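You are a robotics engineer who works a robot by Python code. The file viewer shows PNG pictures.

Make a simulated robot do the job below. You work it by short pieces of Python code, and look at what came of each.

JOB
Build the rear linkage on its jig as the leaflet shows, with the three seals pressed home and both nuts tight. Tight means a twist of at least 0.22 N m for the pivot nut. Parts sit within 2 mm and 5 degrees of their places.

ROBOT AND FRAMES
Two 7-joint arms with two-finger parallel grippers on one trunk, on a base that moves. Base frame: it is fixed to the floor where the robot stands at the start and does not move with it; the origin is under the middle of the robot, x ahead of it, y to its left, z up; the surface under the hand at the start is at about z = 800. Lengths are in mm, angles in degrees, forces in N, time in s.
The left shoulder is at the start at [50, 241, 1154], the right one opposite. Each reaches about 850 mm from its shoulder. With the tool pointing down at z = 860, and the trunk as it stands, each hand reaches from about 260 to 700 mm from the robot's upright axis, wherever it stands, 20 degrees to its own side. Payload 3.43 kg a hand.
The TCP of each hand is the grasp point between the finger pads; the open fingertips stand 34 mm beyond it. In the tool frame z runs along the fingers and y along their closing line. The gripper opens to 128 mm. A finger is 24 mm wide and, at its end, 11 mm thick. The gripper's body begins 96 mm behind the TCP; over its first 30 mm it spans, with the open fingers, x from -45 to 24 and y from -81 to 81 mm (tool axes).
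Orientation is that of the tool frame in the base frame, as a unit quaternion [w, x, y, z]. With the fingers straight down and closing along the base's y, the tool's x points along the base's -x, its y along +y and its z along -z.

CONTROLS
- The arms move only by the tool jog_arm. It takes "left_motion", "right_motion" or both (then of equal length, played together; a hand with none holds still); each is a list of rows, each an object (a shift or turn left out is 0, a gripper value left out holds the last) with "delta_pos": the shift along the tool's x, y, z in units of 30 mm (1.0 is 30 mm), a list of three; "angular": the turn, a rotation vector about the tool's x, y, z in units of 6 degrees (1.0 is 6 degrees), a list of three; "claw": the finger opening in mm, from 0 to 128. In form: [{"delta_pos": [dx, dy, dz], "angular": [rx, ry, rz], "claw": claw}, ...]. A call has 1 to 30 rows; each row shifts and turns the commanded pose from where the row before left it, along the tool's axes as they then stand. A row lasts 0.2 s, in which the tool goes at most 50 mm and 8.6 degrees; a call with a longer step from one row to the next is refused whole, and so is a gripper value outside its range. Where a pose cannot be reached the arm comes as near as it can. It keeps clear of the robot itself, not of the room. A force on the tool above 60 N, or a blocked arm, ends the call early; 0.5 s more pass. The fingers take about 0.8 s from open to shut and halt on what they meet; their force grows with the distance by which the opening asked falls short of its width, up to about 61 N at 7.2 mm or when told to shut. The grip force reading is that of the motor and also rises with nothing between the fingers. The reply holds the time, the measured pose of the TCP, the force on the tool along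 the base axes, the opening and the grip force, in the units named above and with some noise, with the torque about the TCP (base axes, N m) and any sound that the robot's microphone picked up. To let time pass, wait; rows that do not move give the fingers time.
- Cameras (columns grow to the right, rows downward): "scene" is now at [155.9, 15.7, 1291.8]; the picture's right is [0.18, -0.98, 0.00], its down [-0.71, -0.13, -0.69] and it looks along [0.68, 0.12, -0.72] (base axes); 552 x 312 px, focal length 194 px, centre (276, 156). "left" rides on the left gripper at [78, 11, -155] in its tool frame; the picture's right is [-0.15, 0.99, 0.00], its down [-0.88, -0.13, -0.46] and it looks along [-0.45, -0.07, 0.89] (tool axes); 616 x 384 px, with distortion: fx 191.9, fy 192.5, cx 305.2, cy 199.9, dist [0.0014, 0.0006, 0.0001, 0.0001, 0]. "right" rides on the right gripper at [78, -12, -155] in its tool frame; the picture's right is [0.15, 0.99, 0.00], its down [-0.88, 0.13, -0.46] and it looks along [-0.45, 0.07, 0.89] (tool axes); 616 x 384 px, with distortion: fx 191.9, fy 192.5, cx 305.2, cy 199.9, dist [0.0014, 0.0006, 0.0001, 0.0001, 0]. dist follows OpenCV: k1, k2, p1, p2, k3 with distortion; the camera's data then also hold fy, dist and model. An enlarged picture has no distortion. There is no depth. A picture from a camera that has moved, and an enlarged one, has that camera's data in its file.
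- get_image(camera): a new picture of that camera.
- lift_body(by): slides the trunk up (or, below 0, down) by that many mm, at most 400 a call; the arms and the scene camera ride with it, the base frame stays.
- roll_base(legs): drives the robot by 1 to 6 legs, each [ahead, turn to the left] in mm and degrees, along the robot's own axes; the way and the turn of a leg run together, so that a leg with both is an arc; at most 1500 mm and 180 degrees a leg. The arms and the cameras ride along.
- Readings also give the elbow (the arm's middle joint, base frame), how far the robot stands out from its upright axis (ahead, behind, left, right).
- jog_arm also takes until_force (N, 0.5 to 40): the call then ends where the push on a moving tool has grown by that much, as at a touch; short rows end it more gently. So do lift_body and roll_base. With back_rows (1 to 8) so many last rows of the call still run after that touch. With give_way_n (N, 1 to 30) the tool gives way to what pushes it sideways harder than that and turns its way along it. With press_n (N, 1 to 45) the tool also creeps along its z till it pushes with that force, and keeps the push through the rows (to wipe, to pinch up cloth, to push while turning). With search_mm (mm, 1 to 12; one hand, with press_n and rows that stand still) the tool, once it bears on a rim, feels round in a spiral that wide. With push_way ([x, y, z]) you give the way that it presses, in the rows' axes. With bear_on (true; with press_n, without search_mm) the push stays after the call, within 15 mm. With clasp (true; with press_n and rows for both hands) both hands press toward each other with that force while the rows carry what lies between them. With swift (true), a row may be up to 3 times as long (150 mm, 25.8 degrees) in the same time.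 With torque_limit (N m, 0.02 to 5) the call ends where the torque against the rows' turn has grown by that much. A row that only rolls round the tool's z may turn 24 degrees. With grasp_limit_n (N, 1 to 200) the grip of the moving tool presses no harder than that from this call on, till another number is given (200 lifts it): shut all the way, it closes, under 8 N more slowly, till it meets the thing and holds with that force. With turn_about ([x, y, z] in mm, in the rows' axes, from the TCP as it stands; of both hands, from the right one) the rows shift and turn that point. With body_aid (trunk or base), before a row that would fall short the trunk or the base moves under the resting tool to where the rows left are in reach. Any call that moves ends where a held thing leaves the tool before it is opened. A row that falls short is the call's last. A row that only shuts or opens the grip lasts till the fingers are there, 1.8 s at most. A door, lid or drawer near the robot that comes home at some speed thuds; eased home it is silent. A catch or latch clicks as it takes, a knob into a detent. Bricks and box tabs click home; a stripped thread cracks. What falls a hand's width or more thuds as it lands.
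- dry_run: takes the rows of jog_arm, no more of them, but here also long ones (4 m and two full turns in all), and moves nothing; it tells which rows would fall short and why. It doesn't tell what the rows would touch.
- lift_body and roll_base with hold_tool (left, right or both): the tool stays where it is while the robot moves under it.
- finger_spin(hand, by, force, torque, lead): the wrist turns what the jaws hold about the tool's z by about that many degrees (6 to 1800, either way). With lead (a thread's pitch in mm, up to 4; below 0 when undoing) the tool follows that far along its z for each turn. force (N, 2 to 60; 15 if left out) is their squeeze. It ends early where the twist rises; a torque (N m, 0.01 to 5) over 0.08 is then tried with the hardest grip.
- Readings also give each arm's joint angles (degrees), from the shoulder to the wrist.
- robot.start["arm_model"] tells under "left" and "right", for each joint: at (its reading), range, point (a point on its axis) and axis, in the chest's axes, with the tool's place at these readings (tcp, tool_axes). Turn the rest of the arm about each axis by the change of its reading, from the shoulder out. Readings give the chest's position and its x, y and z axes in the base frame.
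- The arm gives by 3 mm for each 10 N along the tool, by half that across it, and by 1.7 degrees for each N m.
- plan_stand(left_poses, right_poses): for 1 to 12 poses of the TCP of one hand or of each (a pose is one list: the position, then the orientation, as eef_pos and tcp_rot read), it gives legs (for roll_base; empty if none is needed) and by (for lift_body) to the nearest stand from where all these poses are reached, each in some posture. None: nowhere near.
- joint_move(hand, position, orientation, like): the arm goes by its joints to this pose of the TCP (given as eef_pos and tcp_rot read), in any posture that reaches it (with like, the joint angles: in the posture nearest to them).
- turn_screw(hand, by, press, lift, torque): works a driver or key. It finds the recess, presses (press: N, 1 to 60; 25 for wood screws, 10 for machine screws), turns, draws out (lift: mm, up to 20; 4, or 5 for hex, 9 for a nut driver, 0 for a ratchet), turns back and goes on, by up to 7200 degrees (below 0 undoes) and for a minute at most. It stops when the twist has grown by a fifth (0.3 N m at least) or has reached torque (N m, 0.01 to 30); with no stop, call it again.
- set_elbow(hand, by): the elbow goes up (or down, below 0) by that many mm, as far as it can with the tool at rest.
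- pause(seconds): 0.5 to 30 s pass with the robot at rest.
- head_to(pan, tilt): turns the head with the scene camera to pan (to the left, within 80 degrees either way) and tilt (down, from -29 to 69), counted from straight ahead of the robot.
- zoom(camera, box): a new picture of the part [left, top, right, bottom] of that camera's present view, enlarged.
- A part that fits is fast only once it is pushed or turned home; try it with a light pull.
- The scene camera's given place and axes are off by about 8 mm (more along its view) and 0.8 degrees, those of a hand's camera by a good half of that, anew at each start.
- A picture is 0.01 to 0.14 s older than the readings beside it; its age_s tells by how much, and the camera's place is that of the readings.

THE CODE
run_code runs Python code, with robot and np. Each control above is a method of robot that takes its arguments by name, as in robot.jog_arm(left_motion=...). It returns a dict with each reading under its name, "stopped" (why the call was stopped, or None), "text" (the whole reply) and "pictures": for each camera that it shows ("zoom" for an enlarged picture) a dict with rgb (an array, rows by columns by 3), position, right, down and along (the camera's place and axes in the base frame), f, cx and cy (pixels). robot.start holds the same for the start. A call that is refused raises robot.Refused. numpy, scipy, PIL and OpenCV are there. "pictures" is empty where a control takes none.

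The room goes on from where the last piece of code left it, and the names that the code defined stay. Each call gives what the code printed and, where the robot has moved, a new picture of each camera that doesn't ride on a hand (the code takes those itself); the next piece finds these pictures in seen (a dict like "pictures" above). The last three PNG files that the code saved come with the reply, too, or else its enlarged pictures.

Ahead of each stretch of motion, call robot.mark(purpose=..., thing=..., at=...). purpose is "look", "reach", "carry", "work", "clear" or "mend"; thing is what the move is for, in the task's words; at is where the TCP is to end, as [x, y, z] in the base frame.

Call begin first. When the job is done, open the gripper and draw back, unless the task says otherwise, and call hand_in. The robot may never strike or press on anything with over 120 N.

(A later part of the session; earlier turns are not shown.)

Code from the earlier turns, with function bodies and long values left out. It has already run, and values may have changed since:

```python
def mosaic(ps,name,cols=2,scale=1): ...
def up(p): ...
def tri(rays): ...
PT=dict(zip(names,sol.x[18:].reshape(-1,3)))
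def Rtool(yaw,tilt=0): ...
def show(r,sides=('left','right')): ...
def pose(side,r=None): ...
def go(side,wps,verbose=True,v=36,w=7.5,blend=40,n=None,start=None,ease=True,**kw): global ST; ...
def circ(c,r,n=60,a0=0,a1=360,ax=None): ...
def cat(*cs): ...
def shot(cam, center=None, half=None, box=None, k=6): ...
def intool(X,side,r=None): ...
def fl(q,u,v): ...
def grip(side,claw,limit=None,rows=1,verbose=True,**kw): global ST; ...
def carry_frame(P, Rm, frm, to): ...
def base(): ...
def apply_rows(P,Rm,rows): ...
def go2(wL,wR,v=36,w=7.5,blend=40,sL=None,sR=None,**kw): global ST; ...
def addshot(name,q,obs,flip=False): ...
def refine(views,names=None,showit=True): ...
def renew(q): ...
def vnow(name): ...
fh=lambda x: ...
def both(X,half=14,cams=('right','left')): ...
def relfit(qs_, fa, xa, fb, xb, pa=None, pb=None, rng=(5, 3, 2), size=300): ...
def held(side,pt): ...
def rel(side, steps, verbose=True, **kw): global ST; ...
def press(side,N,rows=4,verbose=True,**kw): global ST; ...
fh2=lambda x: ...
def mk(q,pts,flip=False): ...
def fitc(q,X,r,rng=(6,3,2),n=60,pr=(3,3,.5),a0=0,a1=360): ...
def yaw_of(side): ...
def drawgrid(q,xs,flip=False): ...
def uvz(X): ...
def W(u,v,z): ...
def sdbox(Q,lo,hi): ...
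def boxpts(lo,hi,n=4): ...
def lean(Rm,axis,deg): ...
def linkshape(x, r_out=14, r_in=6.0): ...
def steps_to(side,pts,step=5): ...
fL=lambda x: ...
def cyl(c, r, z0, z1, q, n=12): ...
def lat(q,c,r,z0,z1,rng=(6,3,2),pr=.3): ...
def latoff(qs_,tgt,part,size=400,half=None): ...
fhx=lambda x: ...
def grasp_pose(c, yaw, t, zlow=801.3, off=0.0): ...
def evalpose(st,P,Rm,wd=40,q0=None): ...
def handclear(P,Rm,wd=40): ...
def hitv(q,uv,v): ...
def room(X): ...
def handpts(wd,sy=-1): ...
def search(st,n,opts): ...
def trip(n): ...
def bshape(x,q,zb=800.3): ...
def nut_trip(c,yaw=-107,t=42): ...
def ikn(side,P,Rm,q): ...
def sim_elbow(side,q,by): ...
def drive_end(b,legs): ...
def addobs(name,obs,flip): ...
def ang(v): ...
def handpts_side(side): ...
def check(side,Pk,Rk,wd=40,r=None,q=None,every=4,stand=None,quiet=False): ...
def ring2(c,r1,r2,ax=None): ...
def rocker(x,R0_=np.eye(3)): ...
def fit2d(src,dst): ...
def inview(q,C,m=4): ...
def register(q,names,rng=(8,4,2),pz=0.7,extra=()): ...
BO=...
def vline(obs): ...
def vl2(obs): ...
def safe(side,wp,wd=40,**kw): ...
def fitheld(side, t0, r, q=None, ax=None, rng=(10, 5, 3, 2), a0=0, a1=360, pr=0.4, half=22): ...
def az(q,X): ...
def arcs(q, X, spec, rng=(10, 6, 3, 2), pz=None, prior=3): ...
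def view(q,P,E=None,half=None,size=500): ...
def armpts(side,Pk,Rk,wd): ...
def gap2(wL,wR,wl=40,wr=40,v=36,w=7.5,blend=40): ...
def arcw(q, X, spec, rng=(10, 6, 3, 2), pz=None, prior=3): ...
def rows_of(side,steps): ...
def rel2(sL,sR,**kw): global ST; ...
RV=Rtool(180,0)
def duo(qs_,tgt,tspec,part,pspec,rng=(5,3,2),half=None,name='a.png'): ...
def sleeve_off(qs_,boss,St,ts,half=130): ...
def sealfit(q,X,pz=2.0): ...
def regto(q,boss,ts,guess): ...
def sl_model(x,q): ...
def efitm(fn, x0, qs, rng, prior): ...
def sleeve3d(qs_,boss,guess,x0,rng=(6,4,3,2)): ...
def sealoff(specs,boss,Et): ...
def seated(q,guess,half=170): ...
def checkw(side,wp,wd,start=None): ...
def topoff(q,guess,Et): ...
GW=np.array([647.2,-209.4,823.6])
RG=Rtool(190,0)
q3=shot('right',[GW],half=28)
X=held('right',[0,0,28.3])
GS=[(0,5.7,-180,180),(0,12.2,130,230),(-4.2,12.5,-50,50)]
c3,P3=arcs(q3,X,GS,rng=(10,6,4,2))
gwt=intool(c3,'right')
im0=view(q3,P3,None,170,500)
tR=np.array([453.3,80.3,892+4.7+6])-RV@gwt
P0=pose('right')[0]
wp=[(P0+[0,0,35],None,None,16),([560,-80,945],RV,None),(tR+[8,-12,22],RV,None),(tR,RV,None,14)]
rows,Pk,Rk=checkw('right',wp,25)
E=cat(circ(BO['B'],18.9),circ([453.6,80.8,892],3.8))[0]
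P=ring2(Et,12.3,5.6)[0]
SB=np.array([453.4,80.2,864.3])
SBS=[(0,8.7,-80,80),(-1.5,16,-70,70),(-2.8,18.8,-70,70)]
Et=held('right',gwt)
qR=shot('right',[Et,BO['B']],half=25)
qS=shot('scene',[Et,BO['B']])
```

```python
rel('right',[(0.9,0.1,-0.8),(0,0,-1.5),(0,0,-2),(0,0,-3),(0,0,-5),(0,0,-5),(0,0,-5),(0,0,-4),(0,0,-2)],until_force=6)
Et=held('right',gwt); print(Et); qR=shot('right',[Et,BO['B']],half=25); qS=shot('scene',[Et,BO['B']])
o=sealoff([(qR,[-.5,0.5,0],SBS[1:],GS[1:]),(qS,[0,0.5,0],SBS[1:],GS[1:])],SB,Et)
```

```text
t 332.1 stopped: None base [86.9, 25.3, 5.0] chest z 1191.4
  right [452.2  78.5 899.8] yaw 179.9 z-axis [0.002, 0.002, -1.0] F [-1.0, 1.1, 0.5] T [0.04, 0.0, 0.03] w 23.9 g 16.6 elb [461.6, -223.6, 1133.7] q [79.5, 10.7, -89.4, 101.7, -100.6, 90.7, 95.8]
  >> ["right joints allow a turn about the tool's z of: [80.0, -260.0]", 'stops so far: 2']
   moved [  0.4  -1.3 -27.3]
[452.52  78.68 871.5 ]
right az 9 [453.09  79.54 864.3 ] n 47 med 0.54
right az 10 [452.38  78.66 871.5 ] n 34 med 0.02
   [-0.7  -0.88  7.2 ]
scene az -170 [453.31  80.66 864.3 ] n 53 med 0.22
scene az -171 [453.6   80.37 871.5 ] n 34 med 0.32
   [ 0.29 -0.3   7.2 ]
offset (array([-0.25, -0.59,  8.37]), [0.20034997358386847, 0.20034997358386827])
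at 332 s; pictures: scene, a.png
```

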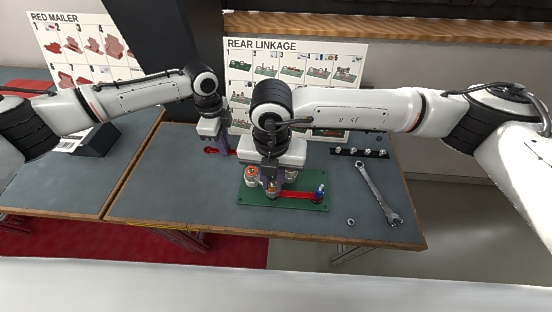

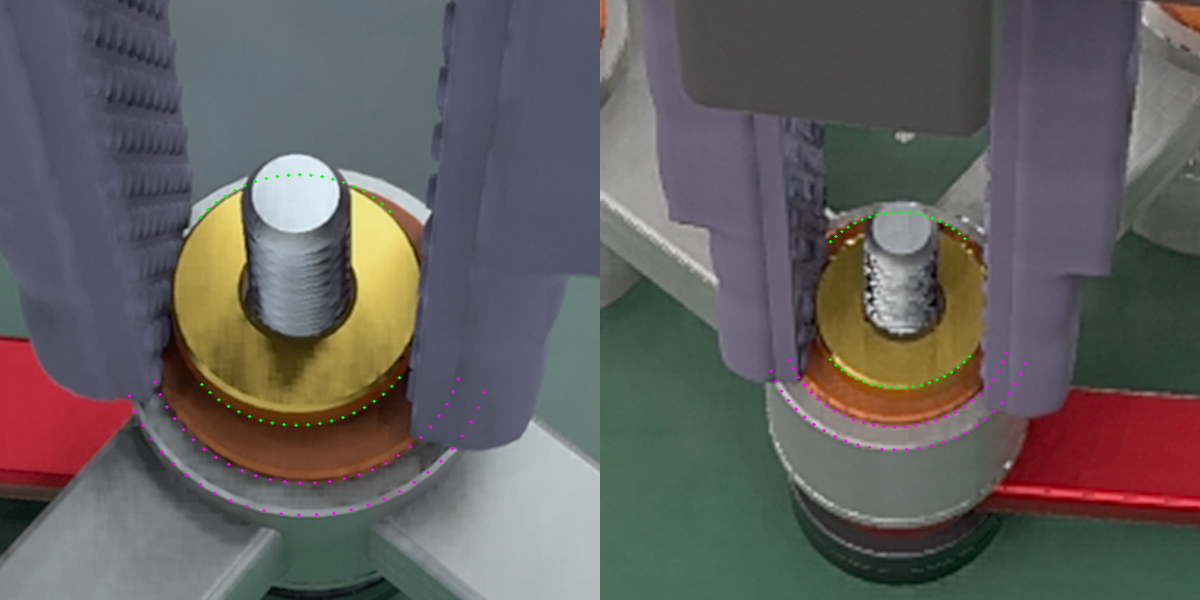

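```python
robot.mark(purpose='clear',thing='gold washer',at=[452.2,78.5,899.8])
grip('right',33)
qR=shot('right',[Et,BO['B']],half=25); qS=shot('scene',[Et,BO['B'],PT['boltR']])
q1=shot('left',[PT['lk1'],PT['lk2']],half=25)
ims=[up(qR),qS]; H=[]
for k in ('lk1','lk2'):
    c,P=arcs(q1,np.r_[PT[k][:2]+[0,0],807.0],[(0,6.1,-180,180),(0,13.6,(-120 if k=='lk1' else 60),(120 if k=='lk1' else 300))],rng=(14,8,4,2)); H.append(c); ims.append(view(q1,P,None,140,384))
print(H,np.linalg.norm(H[0]-H[1]),[intool(h,'left') for h in H])
mosaic(ims,'a.png')
```

```text
t 332.9 stopped: None base [86.9, 25.3, 5.0] chest z 1191.4
  right [452.3  78.5 899.9] yaw 179.9 z-axis [0.002, -0.0, -1.0] F [-0.3, -0.1, 0.7] T [-0.04, 0.01, 0.0] w 32.9 g 0.0 elb [461.6, -223.6, 1133.7] q [79.5, 10.7, -89.4, 101.7, -100.5, 90.7, 95.7]
  >> ["right joints allow a turn about the tool's z of: [80.0, -260.0]", 'stops so far: 2']
left az 37 [589.5  322.36 807.  ] n 91 med 0.42
left az 85 [593.56 197.8  807.  ] n 90 med 0.48
[array([589.5 , 322.36, 807.  ]), array([593.56, 197.8 , 807.  ])] 124.61708763273809 [array([63.38,  0.01, 29.63]), array([-61.24,  -0.15,  29.97])]
at 333 s; pictures: scene, a.png
```

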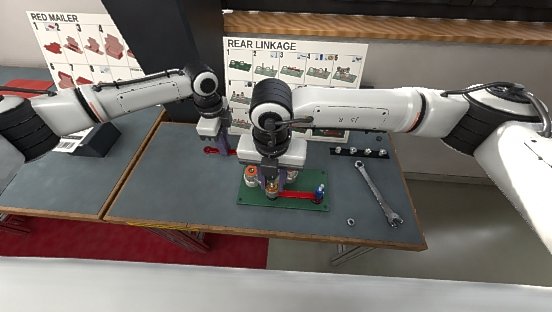

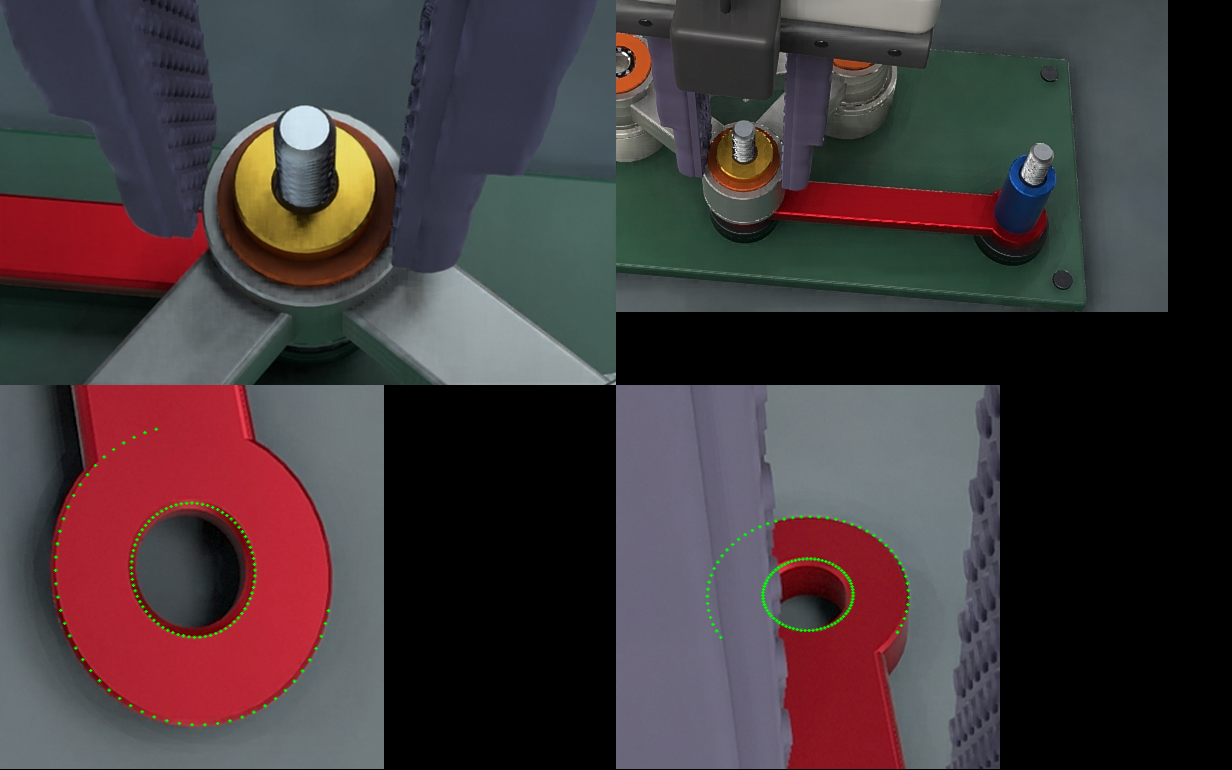

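```python
qR2=shot('right',[PT['boltR'],PT['boltR']-[0,0,25]],half=20)
ims=[];tops={}
for name,qa,g in (('L',qR,[453.3,80.3,892]),('R',qR2,[459.5,-44,891.5])):
    rays=[]
    for q in (qa,qS):
        c,P=arcs(q,np.array(g,float),[(0,3.85,-180,180)],rng=(12,6,3,2)); d=c-q['position']; rays.append((q['position'],d/np.linalg.norm(d))); ims.append(view(q,P,None,90 if q is not qS else 45,400))
    tops[name]=tri(rays); print(name,tops[name])
mosaic(ims,'a.png',4)
d=tops['L'][0]-tops['R'][0]; print(np.linalg.norm(d[:2]),np.degrees(np.arctan2(d[1],d[0])))
```

```text
right az 9 [452.68  79.49 892.  ] n 72 med 0.25
scene az -170 [453.46  80.38 892.  ] n 72 med 0.16
L (array([453.05,  79.94, 892.91]), [0.3730175991235626, 0.37301759912354365])
right az 63 [458.67 -45.71 891.5 ] n 70 med 0.21
scene az 160 [459.75 -44.43 891.5 ] n 71 med 0.21
R (array([459.18, -44.33, 892.85]), [0.20635451073602395, 0.20635451073603975])
124.42064963384495 92.82667072000082
at 333 s; pictures: a.png
```

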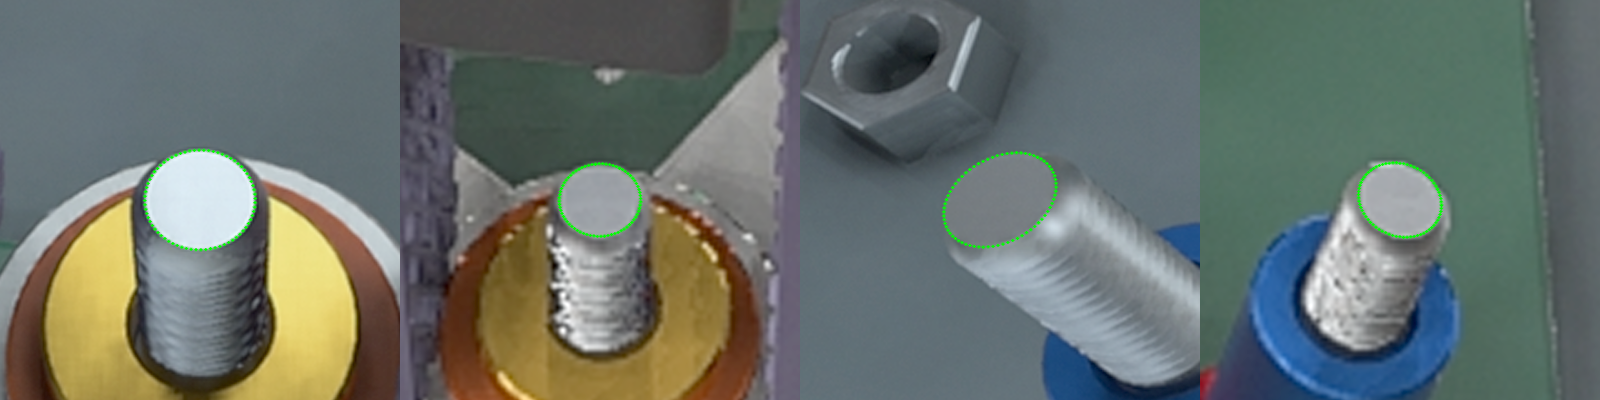

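```python
BL=tops['L'][0]; BR=tops['R'][0]; lkt=np.array([1.0,-0.07,29.8]); RL2=Rtool(-87.2)
tL=(BL+BR)/2+[0,0,4.5+6.7]-RL2@lkt; print(tL)
W1=np.array([644.9,-161.4,821.0])
wL=[([588,255,880],None,None,20),([530,170,955],RL2,None),(tL+[5,10,22],RL2,None),(tL,RL2,None,14)]
wR=[([455,78,942],None,None,25),([520,10,950],None,None),([630,-145,910],RG,31),([644.9,-161.4,885],RG,None),([644.9,-161.4,859],RG,None,14)]
checkw('right',wR,31); r_=checkw('left',wL,18); print(np.round(r_[1]))
g,ok=gap2(wL,wR,18,31)
```

```text
[456.23  16.81 933.88]
  near: {('fing', 'bench'): (29.0, 13)} q [ 77.  38. -87.  78. -99.  83.  35.]
  dry: every row is in reach 14
  near: {('fing', 'bench'): (15.8, 0), ('body', 'otherhand'): (-9.4, 7), ('wrist', 'otherhand'): (-5.8, 11), ('fing', 'otherhand'): (-8.5, 10), ('body', 'otherarm'): (-20.4, 9), ('wrist', 'otherarm'): (-41.5, 9), ('fore', 'otherhand'): (-52.0, 11), ('fore', 'otherarm'): (-63.2, 13), ('cam', 'otherhand'): (-8.7, 12), ('cam', 'otherarm'): (-42.5, 11)} q [ 83.   7. -87.  99.  83. -93.  -0.]
  dry: left hand would fall short: row 8, 9, 10, 11, 12, 13, 14 (row 8: the arm would meet the other arm; short by 22.0 mm and 0.0 degrees; the last pose is in reach with the trunk moved by -300.0 mm; with body_aid the robot looks for a place from which the rows are in reach) 14
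[[591. 258. 846.]
 [589. 256. 864.]
 [584. 249. 884.]
 [569. 227. 904.]
 [554. 205. 924.]
 [539. 182. 942.]
 [523. 155. 953.]
 [508. 125. 955.]
 [494.  95. 955.]
 [479.  65. 956.]
 [465.  35. 956.]
 [459.  22. 946.]
 [457.  19. 938.]
 [456.  17. 934.]]
gaps [92, 90, 92, 80, 82, 87, 90, 91, 100, 117, 126, 124, 123, 122] every row is in reach
at 333 s; pictures: scene
```

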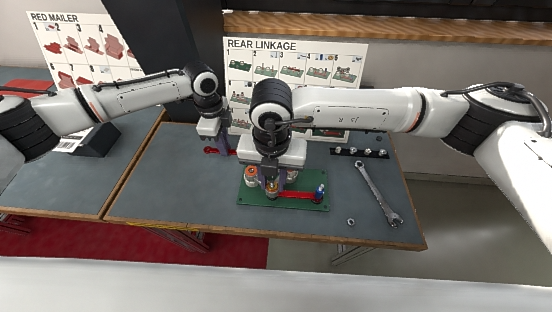

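```python
robot.mark(purpose='carry',thing='red link',at=tL.round(1).tolist())
go2(wL,wR)
hL=held('left',[63.4,0,29.7]); hR=held('left',[-61.6,-0.15,30]); print(hL,hR)
qL1=shot('left',[hL,BL],half=22); qL2=shot('left',[hR,BR],half=22); qS=shot('scene',[hL,hR,BL,BR]); qR=shot('right',[hR,BR],half=14)
ims=[]
for q,h,b,hf in ((qL1,hL,BL,130),(qL2,hR,BR,130),(qS,hL,BL,70),(qS,hR,BR,70),(qR,hR,BR,130)):
    ims.append(view(q,ring2(h,13.8,6.1)[0],cat(circ(b,3.85),circ(b-[0,0,15],5))[0],hf,450))
mosaic(ims,'a.png',3)
```

```text
t 336.4 stopped: None base [86.9, 25.3, 5.0] chest z 1194.2
  left [454.1  18.5 935.3] yaw -87.6 z-axis [-0.004, -0.004, -1.0] F [-0.1, 1.3, -0.7] T [0.0, 0.02, 0.0] w 17.3 g 29.1 elb [420.9, 315.5, 1152.3] q [82.5, 7.3, -86.7, 99.8, 83.1, -93.3, -0.4]
  right [ 646.3 -158.3  858.6] yaw -170.0 z-axis [-0.002, -0.002, -1.0] F [0.6, 0.2, -0.5] T [0.01, 0.03, 0.01] w 32.9 g 0.0 elb [424.4, -357.1, 1138.5] q [77.2, 36.6, -87.6, 77.0, -99.0, 82.8, 35.6]
  >> ["left joints allow a turn about the tool's z of: [170.0, -170.0]", "right joints allow a turn about the tool's z of: [140.0, -200.0]", 'stops so far: 2']
   err left [-2.13  1.69  1.42] [-0.25  0.24 -0.37]
   err right [ 1.4  3.1 -0.4] [-0.12  0.1  -0.02]
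[451.29  81.71 905.34] [456.44 -43.18 905.56]
at 336 s; pictures: scene, a.png
```

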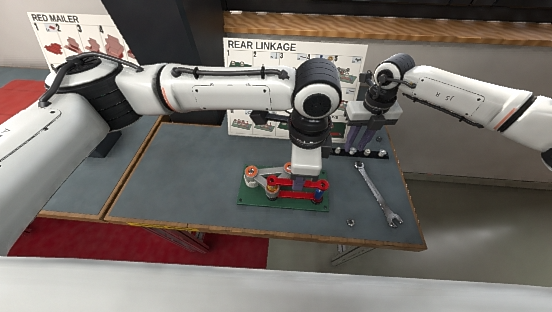

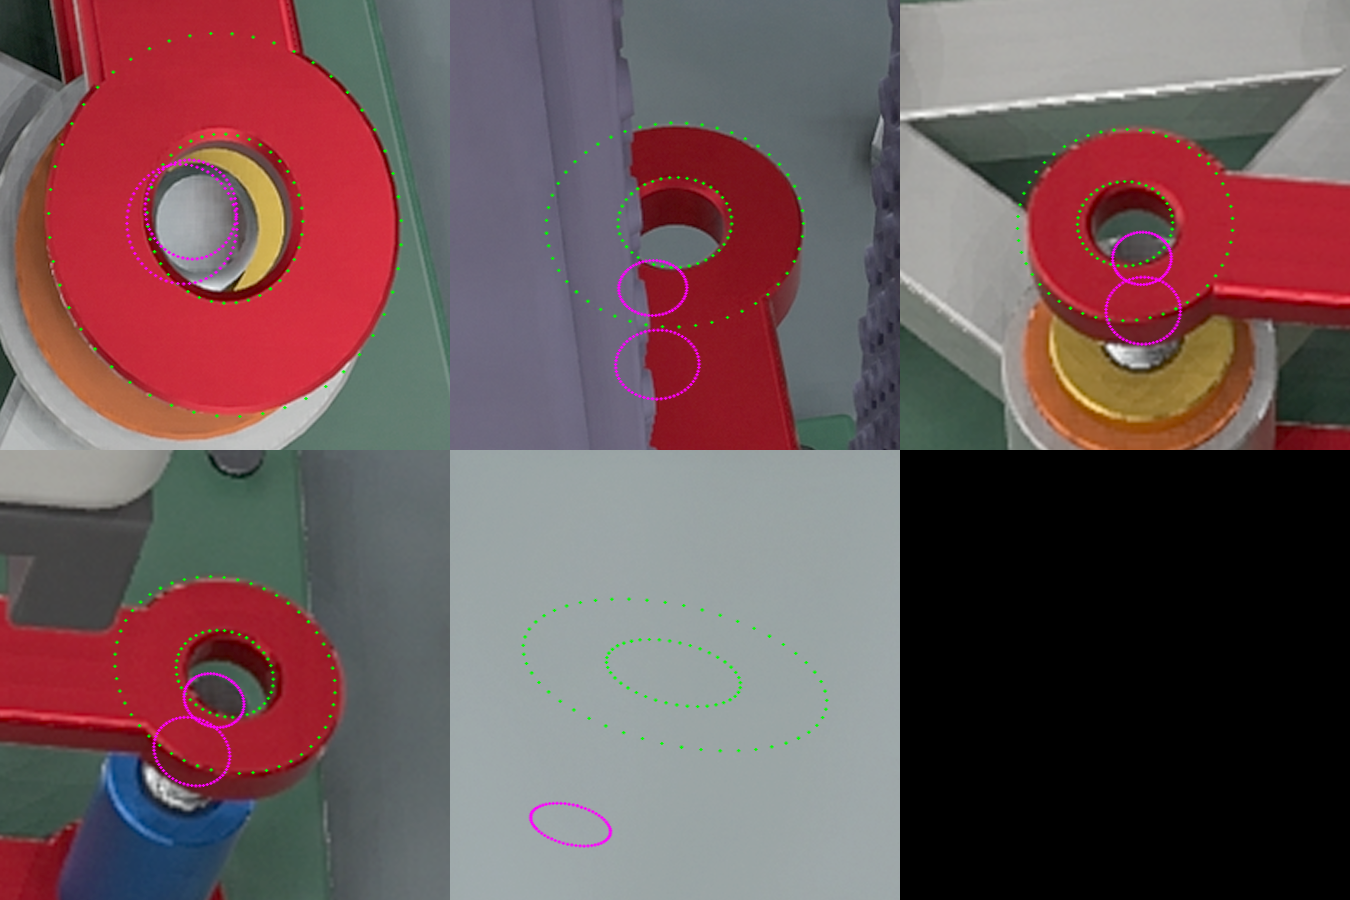

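```python
def linkmeas():
    hL=held('left',[63.4,0,29.7]); hR=held('left',[-61.6,-0.15,30])
    qL1=shot('left',[hL,BL],half=22); qS=shot('scene',[hL,hR,BL,BR])
    a,Pa=arcw(qL1,hL,[(0,13.9,-30,210),(-0.7,5.45,0,360)],rng=(6,4,2))
    b,Pb=arcw(qL1,BL+[-0.5,0,0],[(0,3.85,0,360)],rng=(10,6,3,2)); print('pivot hole - tip',a-b)
    s1,P1=arcw(qS,hL+[-.5,-1,0],[(0,13.8,-20,130),(0,6.1,0,360)],rng=(8,5,3,2)); s2,P2=arcw(qS,hR+[-.5,-1,0],[(0,13.8,-110,60),(0,6.1,0,360)],rng=(8,5,3,2))
    g,Pg=arcw(qS,[BL[0],BL[1],869.2],[(0,12.1,110,250)],rng=(6,4,2)); sp,Ps=arcw(qS,[BR[0],BR[1],869.5],[(0,9.2,90,240),(0,5.6,110,220)],rng=(6,4,2))
    d=s1-s2; print('link dir %.2f len %.1f'%(np.degrees(np.arctan2(d[1],d[0])),np.linalg.norm(d[:2])),'| scene: L-gold',s1-g,'R-spacer',s2-sp)
    mosaic([view(qL1,Pa,Pb,120,500),view(qS,P1,Pg,65,500),view(qS,P2,Ps,65,500)],'a.png',3)
linkmeas()
```

```text
left [451.43  81.44 905.34] n 117 med 0.34
left [452.32  81.22 892.91] n 67 med 0.21
pivot hole - tip [-0.89  0.22 12.43]
scene [451.25  80.82 905.34] n 102 med 0.51
scene [456.25 -44.15 905.56] n 106 med 0.47
scene [452.88  80.63 869.2 ] n 28 med 0.03
scene [459.9  -44.57 869.5 ] n 48 med 0.94
link dir 92.29 len 125.1 | scene: L-gold [-1.63  0.19 36.14] R-spacer [-3.65  0.41 36.06]
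at 336 s; pictures: a.png
```

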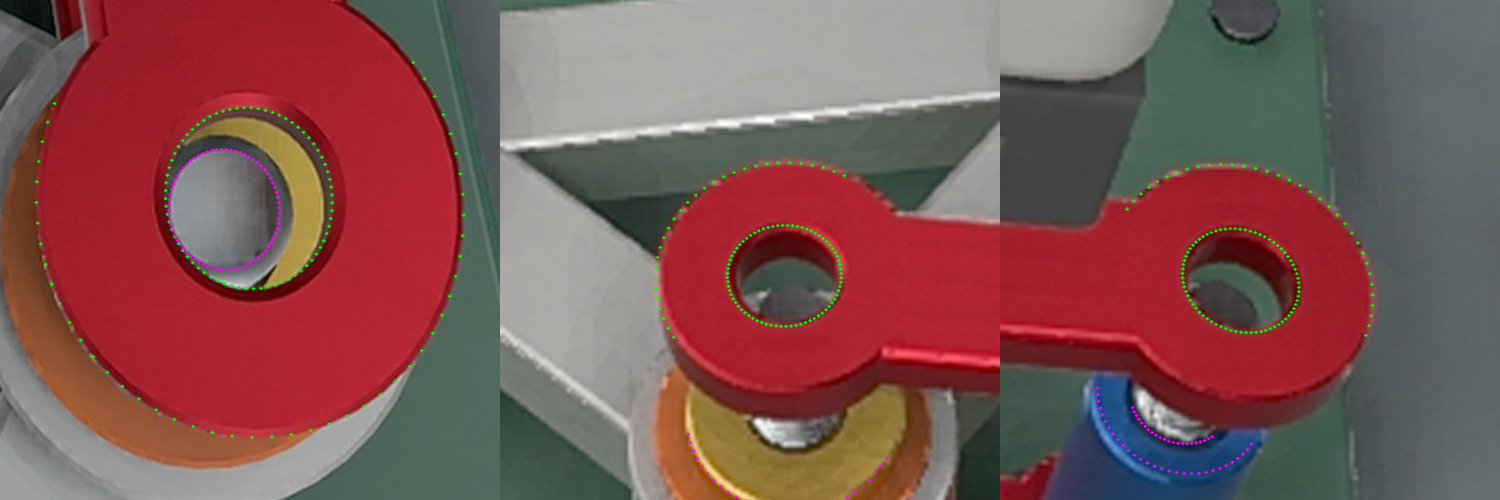

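```python
q3=shot('right',[W1],half=28)
WS=[(0,5.35,-180,180),(0,10.4,110,250),(-1.6,10.5,-60,60)]
c3,P3=arcs(q3,W1+[0.5,1,0],WS,rng=(14,8,4,2)); t=intool(c3,'right'); print(t); mosaic([view(q3,P3,None,190,600)],'b.png',1)
dR=c3-pose('right')[0]; print(dR)
rel2([(1.0,0.3,-1.7,0.35),(0,0,-1.8)],[(dR[0]*.6,dR[1]*.6,-1.5),(0,0,-1.5)],until_force=4)
linkmeas()
```

```text
right az 22 [ 645.46 -160.54  821.  ] n 119 med 0.18
[-1.13  1.99 37.61]
[ -0.84  -2.24 -37.6 ]
t 337.6 stopped: None base [86.9, 25.3, 5.0] chest z 1194.2
  left [455.6  17.8 931. ] yaw -87.1 z-axis [-0.001, -0.004, -1.0] F [0.0, 0.2, -0.4] T [0.02, 0.01, 0.0] w 17.3 g 28.7 elb [419.9, 316.1, 1152.1] q [82.1, 7.3, -87.0, 99.5, 82.7, -93.0, -0.1]
  right [ 645.6 -161.1  856.7] yaw -170.0 z-axis [-0.002, -0.002, -1.0] F [0.1, 0.2, 0.4] T [0.02, 0.01, 0.0] w 32.9 g 0.0 elb [423.0, -356.2, 1138.1] q [76.9, 36.9, -87.7, 77.1, -99.1, 82.5, 35.4]
  >> ["left joints allow a turn about the tool's z of: [170.0, -180.0]", "right joints allow a turn about the tool's z of: [140.0, -200.0]", 'stops so far: 2']
   moved [('left', array([ 1.5, -0.7, -4.3])), ('right', array([-0.7, -2.8, -1.9]))]
left [452.52  80.74 901.03] n 117 med 0.22
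left [452.99  80.33 892.91] n 72 med 0.41
pivot hole - tip [-0.46  0.42  8.12]
scene [452.    81.14 901.03] n 99 med 0.46
scene [457.9  -43.92 901.26] n 106 med 0.50
scene [452.84  80.69 869.2 ] n 28 med 0.19
scene [459.41 -45.06 869.5 ] n 52 med 0.76
link dir 92.70 len 125.2 | scene: L-gold [-0.84  0.45 31.83] R-spacer [-1.51  1.14 31.76]
at 338 s; pictures: scene, b.png, a.png
```

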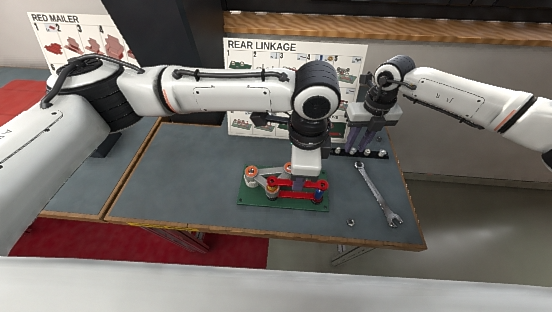

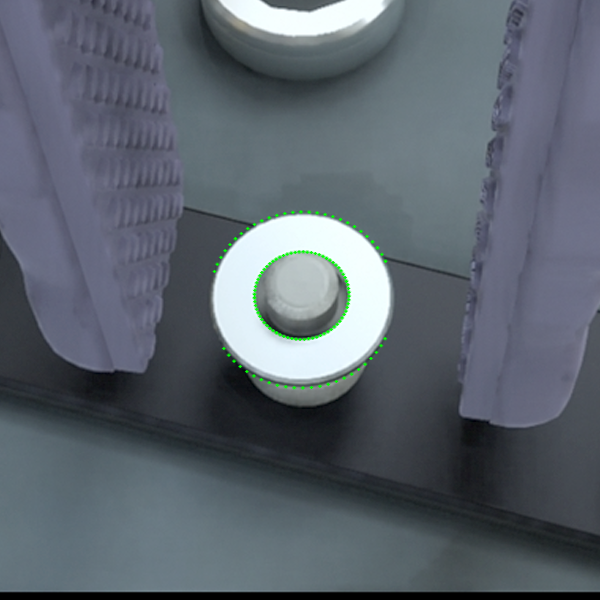

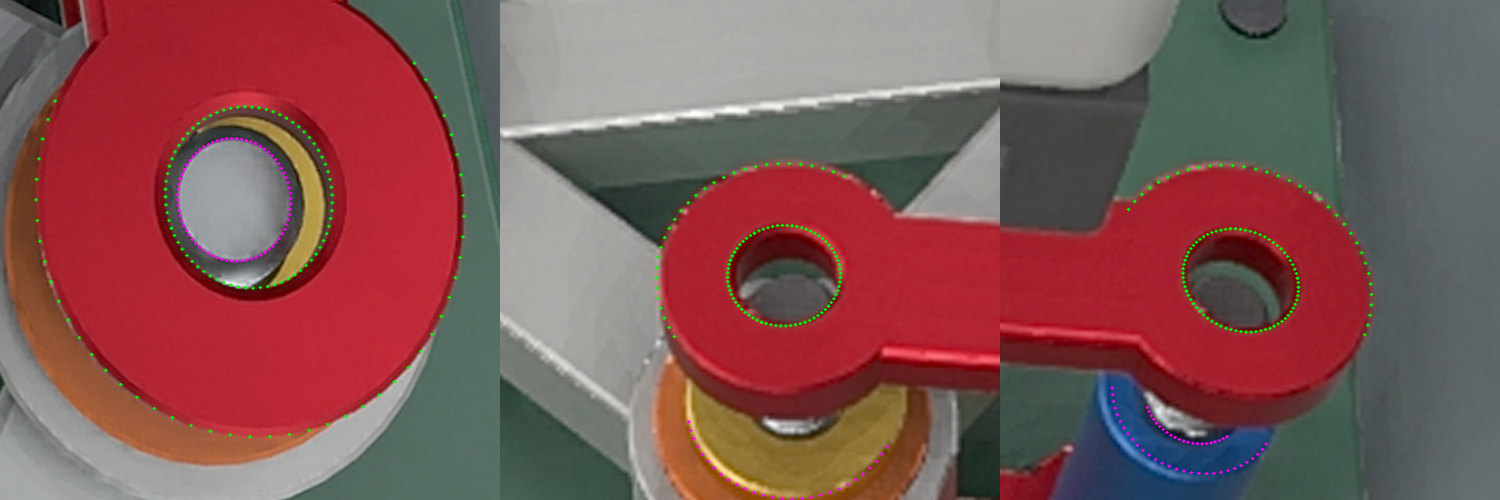

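```python
rel('left',[(0.6,-0.15,-0.8),(0,0,-1.5),(0,0,-2),(0,0,-3),(0,0,-5),(0,0,-5),(0,0,-4),(0,0,-2),(0,0,-1.5),(0,0,-1.5),(0,0,-1.5)],until_force=6)
hL=held('left',[63.4,0,29.7]); hR=held('left',[-61.6,-0.15,30]); print(hL,hR)
qL1=shot('left',[hL,BL],half=22); qS=shot('scene',[hL,hR,BL,BR],half=16)
mosaic([up(qL1),qS],'a.png')
```

```text
t 340.3 stopped: stopped in row 11 (left hand): the force on the tool changed by as much as was asked; the commanded pose now lies on the row's line, as far along as the tool got base [86.9, 25.3, 5.0] chest z 1194.2
  left [456.8  16.8 908.2] yaw -87.2 z-axis [-0.001, -0.007, -1.0] F [-0.4, -0.6, 0.6] T [-0.02, -0.04, 0.03] w 17.3 g 28.9 elb [419.6, 316.2, 1136.5] q [80.0, 7.3, -88.8, 98.8, 80.3, -91.2, -0.7]
  >> ["left joints allow a turn about the tool's z of: [170.0, -180.0]", 'stops so far: 2', "stopped in row 11 (left hand): the force on the tool changed by as much as was asked; the commanded pose now lies on the row's line, as far along as the tool got"]
   moved [  1.2  -1.  -22.8]
[453.72  79.91 878.05] [459.57 -44.95 878.63]
at 340 s; pictures: scene, a.png
```

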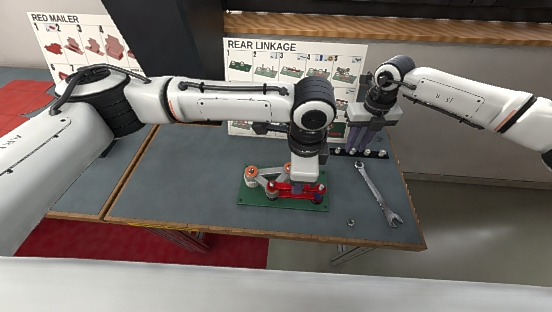

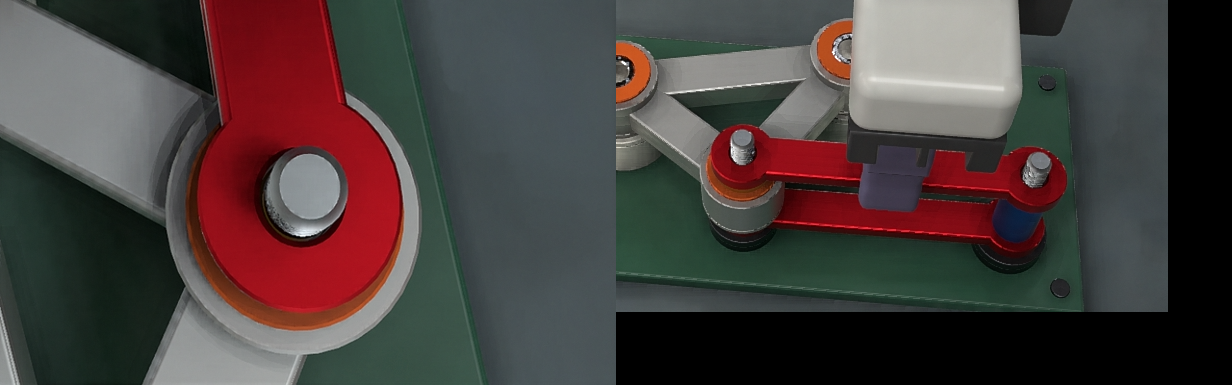

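```python
robot.mark(purpose='clear',thing='red link',at=[456.8,16.8,908])
q3=shot('right',[W1],half=28); c3,P3=arcs(q3,c3,WS,rng=(10,6,4,2)); dR=c3-pose('right')[0]; print(dR)
rel2([(0,0,0,0,32),(0,0,0),(0,0,0)],[(dR[0]*.7,dR[1]*.7,-2.3),(0,0,-2.3)],until_force=5)
q3=shot('right',[W1],half=28); c3,P3=arcs(q3,c3,WS,rng=(10,6,4,2)); print(intool(c3,'right'))
qW=shot('scene',[W1],half=14); qS=shot('scene',[hL,hR,BL,BR],half=16)
mosaic([view(q3,P3,None,190,500),view(qW,circ(W1,10.5)[0],None,70,500),qS],'a.png',3)
```

```text
right az 20 [ 644.96 -161.43  821.  ] n 113 med 0.30
[ -0.54  -0.33 -35.6 ]
t 341.1 stopped: None base [86.9, 25.3, 5.0] chest z 1194.2
  left [456.8  16.9 908.2] yaw -87.2 z-axis [-0.001, -0.007, -1.0] F [-0.1, -0.8, 0.9] T [0.0, -0.01, 0.01] w 31.8 g 0.2 elb [419.6, 316.2, 1136.5] q [80.0, 7.3, -88.8, 98.8, 80.3, -91.2, -0.7]
  right [ 643.4 -161.7  852.2] yaw -170.0 z-axis [-0.002, -0.002, -1.0] F [0.5, 0.6, 0.2] T [-0.02, 0.03, 0.03] w 31.1 g 0.1 elb [424.5, -356.3, 1132.5] q [76.5, 36.8, -87.8, 77.0, -99.3, 82.1, 35.4]
  >> ["left joints allow a turn about the tool's z of: [170.0, -180.0]", "right joints allow a turn about the tool's z of: [140.0, -200.0]", 'stops so far: 2']
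   moved [('left', array([0. , 0.1, 0. ])), ('right', array([-2.1, -0.6, -4.4]))]
right az 21 [ 643.84 -161.88  821.  ] n 115 med 0.21
[ 0.47  0.2  31.2 ]
at 341 s; pictures: scene, a.png
```

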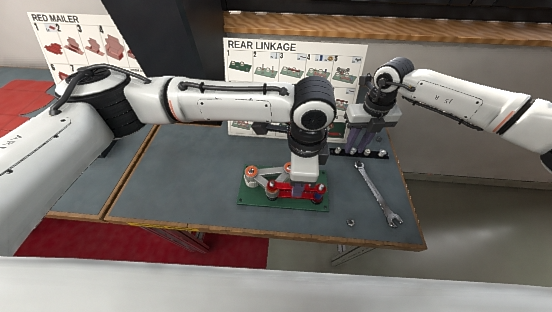

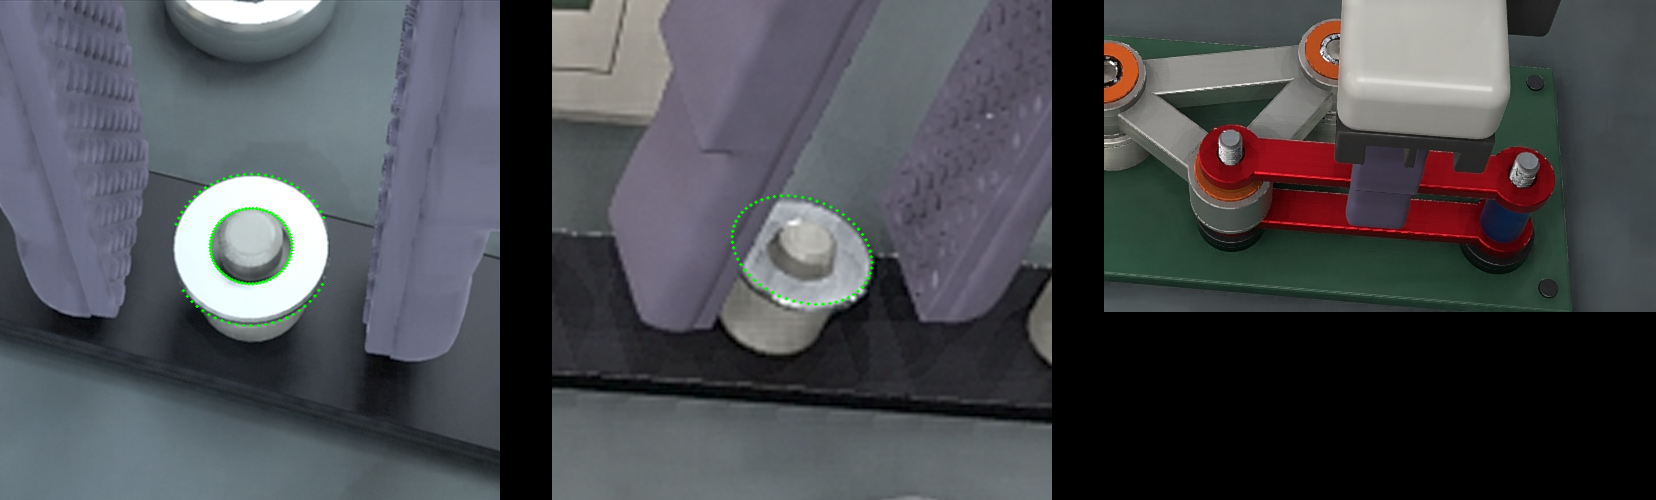

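```python
robot.mark(purpose='reach',thing='steel washer',at=[643.4,-161.7,851.2])
ST=robot.jog_arm(right_motion=rows_of('right',[(0,0,-1)])+[dict(claw=0)],grasp_limit_n=16); show(ST,('right',))
q3=shot('right',[W1],half=28); X=held('right',[0.4,0,30.3]); WS=[(0,5.35,-180,180),(0,10.3,130,230),(-1.4,10.4,-50,50)]
c3,P3=arcs(q3,X,WS,rng=(8,5,3,2)); w1t=intool(c3,'right'); print(w1t); mosaic([view(q3,P3,None,150,600)],'a.png',1)
tR=BL+[0,0,2+6.5]-RV@w1t; print(tR); P0=pose('right')[0]
wR=[(P0+[0,0,35],None,None,16),([570,-70,945],RV,None),(tR+[8,-12,22],RV,None),(tR,RV,None,14)]
wL=[([457,20,955],None,None,25),([465,230,960],Rtool(-35),None),([470,345,920],Rtool(0),None)]
checkw('left',wL,32); print(gap2(wL,wR,32,21))
```

```text
t 342.6 stopped: None base [86.9, 25.3, 5.0] chest z 1194.2
  right [ 644.6 -161.6  851.7] yaw -170.0 z-axis [-0.002, -0.002, -1.0] F [-0.2, 0.3, -1.1] T [0.06, 0.02, 0.01] w 20.0 g 17.2 elb [420.9, -356.6, 1135.1] q [76.4, 36.8, -87.9, 76.9, -99.4, 81.9, 35.4]
  >> ["right joints allow a turn about the tool's z of: [140.0, -200.0]", 'stops so far: 2']
right az 21 [ 644.56 -161.65  821.4 ] n 109 med 0.28
[ 0.02 -0.01 30.3 ]
[453.03  79.92 931.71]
  near: {} q [ 76.  63. -81. 115.  83. -90.  47.]
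  dry: every row is in reach 15
gaps [122, 125, 137, 130, 126, 125, 116, 110, 102, 91, 88, 87, 105, 120, 127] every row is in reach
(87, True)
at 343 s; pictures: scene, a.png
```

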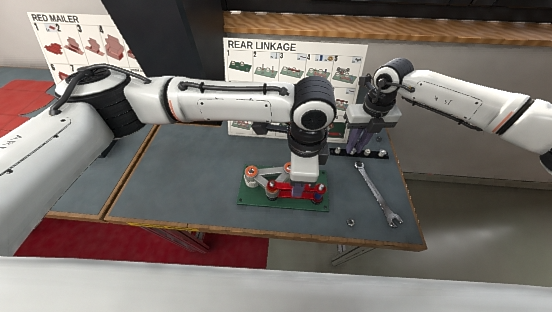

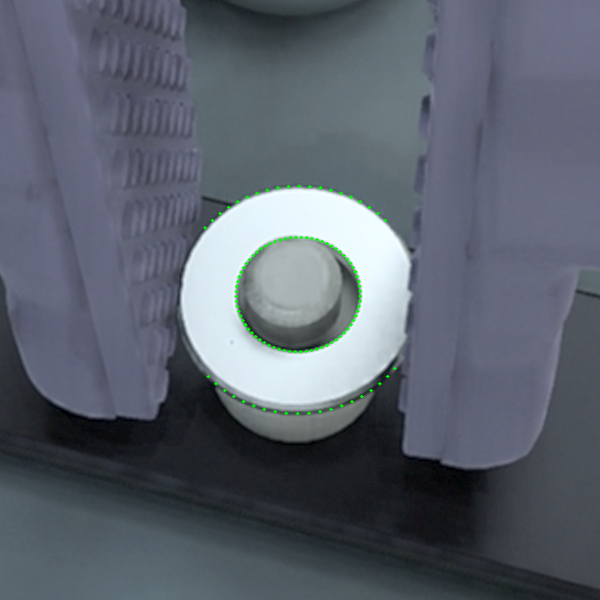

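```python
robot.mark(purpose='carry',thing='steel washer',at=tR.round(1).tolist())
go2(wL,wR)
def washmeas(t,B,gs=((-.5,0,0),(0,0.4,0))):
    Et=held('right',t); qR=shot('right',[Et,B-[0,0,16]],half=22); qS=shot('scene',[Et,B-[0,0,16]])
    return Et,qR,qS
Et,qR,qS=washmeas(w1t,BL); qL=shot('left',[Et,BL-[0,0,30]],half=16)
E=cat(circ(BL,3.85),circ(BL-[0,0,16.6],13.8))[0]; P=ring2(Et,10.4,5.35)[0]
mosaic([view(qR,P,E,150),view(qS,P,E,90),view(qL,P,E,200)],'a.png',3)
```

```text
t 346.1 stopped: None base [86.9, 25.3, 5.0] chest z 1197.2
  left [467.7 345.9 920.8] yaw 0.6 z-axis [-0.0, 0.004, -1.0] F [-0.3, 0.0, 1.0] T [-0.02, 0.0, 0.03] w 31.8 g 0.1 elb [250.0, 552.6, 1159.3] q [76.5, 62.8, -81.5, 114.9, 82.9, -89.6, 47.5]
  right [452.2  80.6 929.6] yaw -179.8 z-axis [-0.0, 0.002, -1.0] F [-1.4, 1.1, 0.6] T [0.0, 0.0, 0.03] w 20.0 g 17.1 elb [465.2, -219.9, 1150.4] q [81.7, 10.5, -87.1, 102.0, -97.7, 92.9, 95.6]
  >> ["left joints allow a turn about the tool's z of: [220.0, -120.0]", "right joints allow a turn about the tool's z of: [80.0, -260.0]", 'stops so far: 2']
   err left [-2.3  0.9  0.8] [0.23 0.   0.57]
   err right [-0.83  0.68 -2.11] [ 0.11 -0.    0.23]
at 346 s; pictures: scene, a.png
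```

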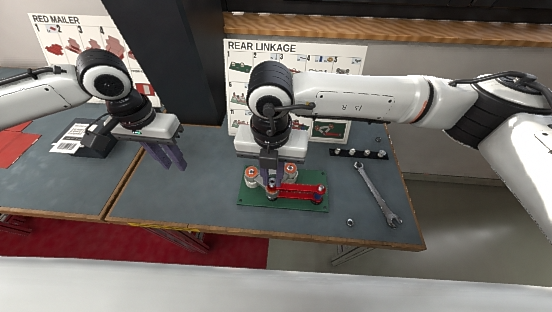

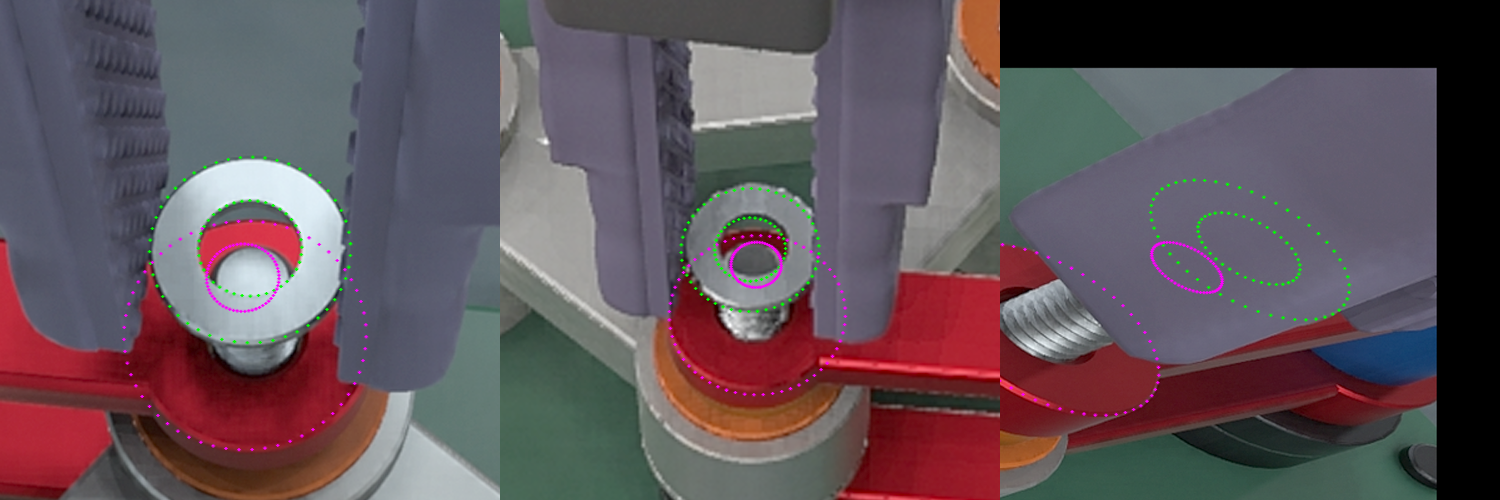

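```python
TIP=[(0,3.85,100,260)]
o=sealoff([(qR,[0.5,1,0],TIP,WS),(qS,[0.5,0.3,0],TIP,WS)],BL,Et)
o=sealoff([(qR,[0.5,1,0],[(0,13.5,-75,40),(0,6.0,-70,70)],WS),(qS,[0.5,0.3,0],[(0,13.5,-70,30),(0,6.0,-70,70)],WS)],BL-[0,0,16.4],Et)
```

```text
right az 10 [453.38  81.06 892.91] n 32 med 0.01
right az 10 [452.22  80.66 899.3 ] n 112 med 0.27
   [-1.15 -0.41  6.39]
scene az -170 [453.19  80.28 892.91] n 32 med 0.45
scene az -170 [453.13  80.27 899.3 ] n 112 med 0.17
   [-0.06 -0.02  6.39]
offset (array([-0.67, -0.22,  7.59]), [0.09758158517753404, 0.09758158517753403])
right az 10 [452.64  81.08 876.51] n 43 med 0.61
right az 10 [452.22  80.66 899.3 ] n 112 med 0.27
   [-0.42 -0.43 22.79]
scene az -170 [454.39  80.71 876.51] n 48 med 0.28
scene az -170 [453.13  80.27 899.3 ] n 112 med 0.17
   [-1.25 -0.45 22.79]
offset (array([-0.79, -0.43, 21.92]), [0.06143885248861374, 0.06143885248861356])
at 346 s; pictures: a.png
```

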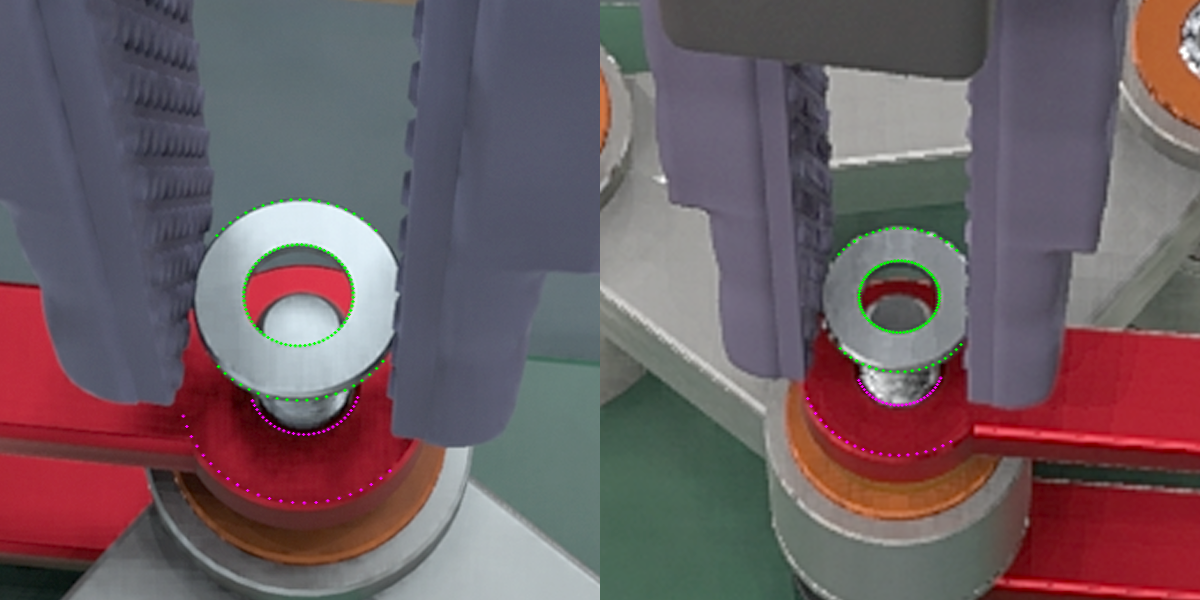

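```python
rel('right',[(0.5,0.4,-2),(0,0,-2),(0,0,-2),(0,0,-2),(0,0,-3),(0,0,-4),(0,0,-2.5)],until_force=4)
Et,qR,qS=washmeas(w1t,BL); print(Et)
mosaic([view(qR,[Et],None,150,600),view(qS,[Et],None,80,600)],'a.png')
```

```text
t 347.8 stopped: None base [86.9, 25.3, 5.0] chest z 1197.2
  right [453.3  81.8 912. ] yaw -179.8 z-axis [-0.002, 0.002, -1.0] F [-0.2, -0.2, 0.5] T [-0.04, 0.01, 0.02] w 20.0 g 17.1 elb [461.8, -220.7, 1144.3] q [80.2, 10.4, -88.6, 101.1, -99.5, 91.4, 95.0]
  >> ["right joints allow a turn about the tool's z of: [80.0, -260.0]", 'stops so far: 2']
   moved [  1.1   1.2 -17.6]
[453.25  81.87 881.7 ]
at 348 s; pictures: scene, a.png
```

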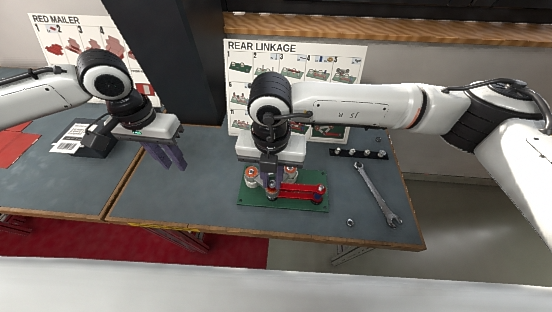

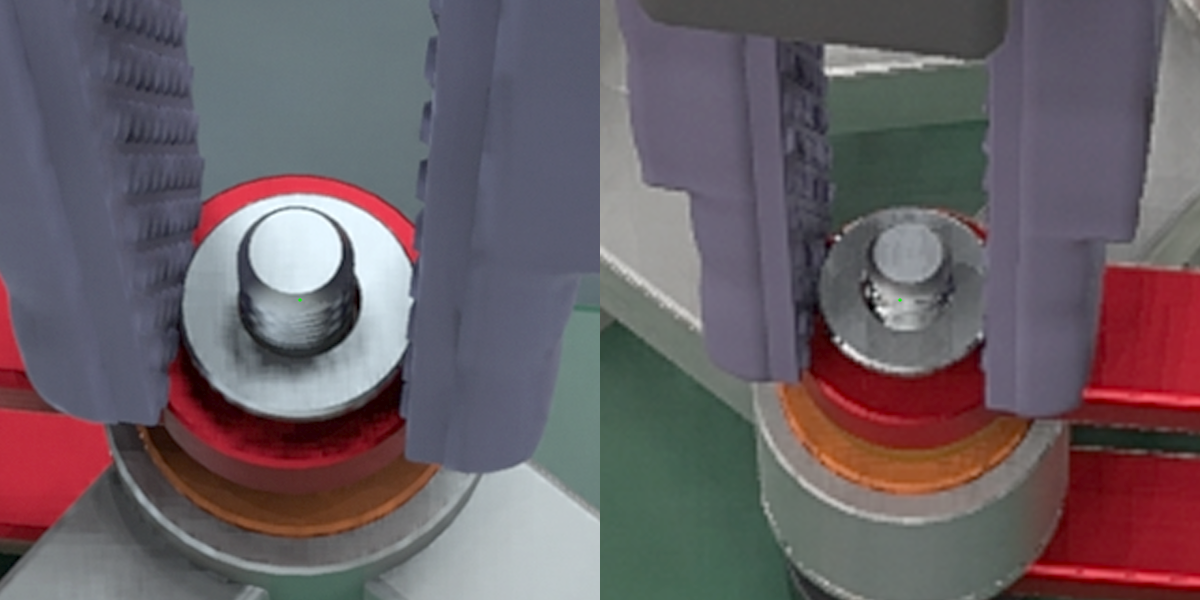

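```python
robot.mark(purpose='clear',thing='steel washer',at=[453.3,81.8,912])
grip('right',31,verbose=False)
W2=np.array([649.6,-257.2,821.0])
wp=[([455,81,945],None,None,22),([520,0,950],None,None),([636,-235,912],RG,None),([649.6,-257.2,885],RG,None),([649.6,-257.2,857],RG,None,14)]
checkw('right',wp,31)
robot.mark(purpose='reach',thing='steel washer',at=[649.6,-257.2,851])
go('right',wp)
q3=shot('right',[W2],half=28); c3,P3=arcs(q3,W2,WS,rng=(18,10,6,4,2)); print(intool(c3,'right'))
qS=shot('scene',[BL,BR,BL-[0,0,40]],half=16); qL=shot('left',[BL,BL-[0,0,40]],half=16)
mosaic([view(q3,P3,None,190,384),qS,up(qL)],'a.png',2)
```

```text
near: {('fing', 'bench'): (27.0, 16)} q [ 76.  47. -87.  76. -98.  81.  24.]
  dry: every row is in reach 17
t 352.4 stopped: None base [86.9, 25.3, 5.0] chest z 1197.2
  right [ 652.2 -256.6  859.5] yaw -169.9 z-axis [0.002, -0.002, -1.0] F [-1.0, -0.2, 1.0] T [-0.02, -0.01, -0.02] w 30.9 g 0.1 elb [389.3, -402.7, 1136.4] q [75.1, 47.0, -84.8, 75.5, -98.6, 81.8, 23.2]
  >> ["right joints allow a turn about the tool's z of: [150.0, -190.0]", 'stops so far: 2']
   err [2.6 0.6 2.5] [-0.1  -0.12  0.1 ]
right az 21 [ 650.15 -256.68  821.  ] n 112 med 0.22
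[-2.11 -0.37 38.5 ]
at 352 s; pictures: scene, a.png
```

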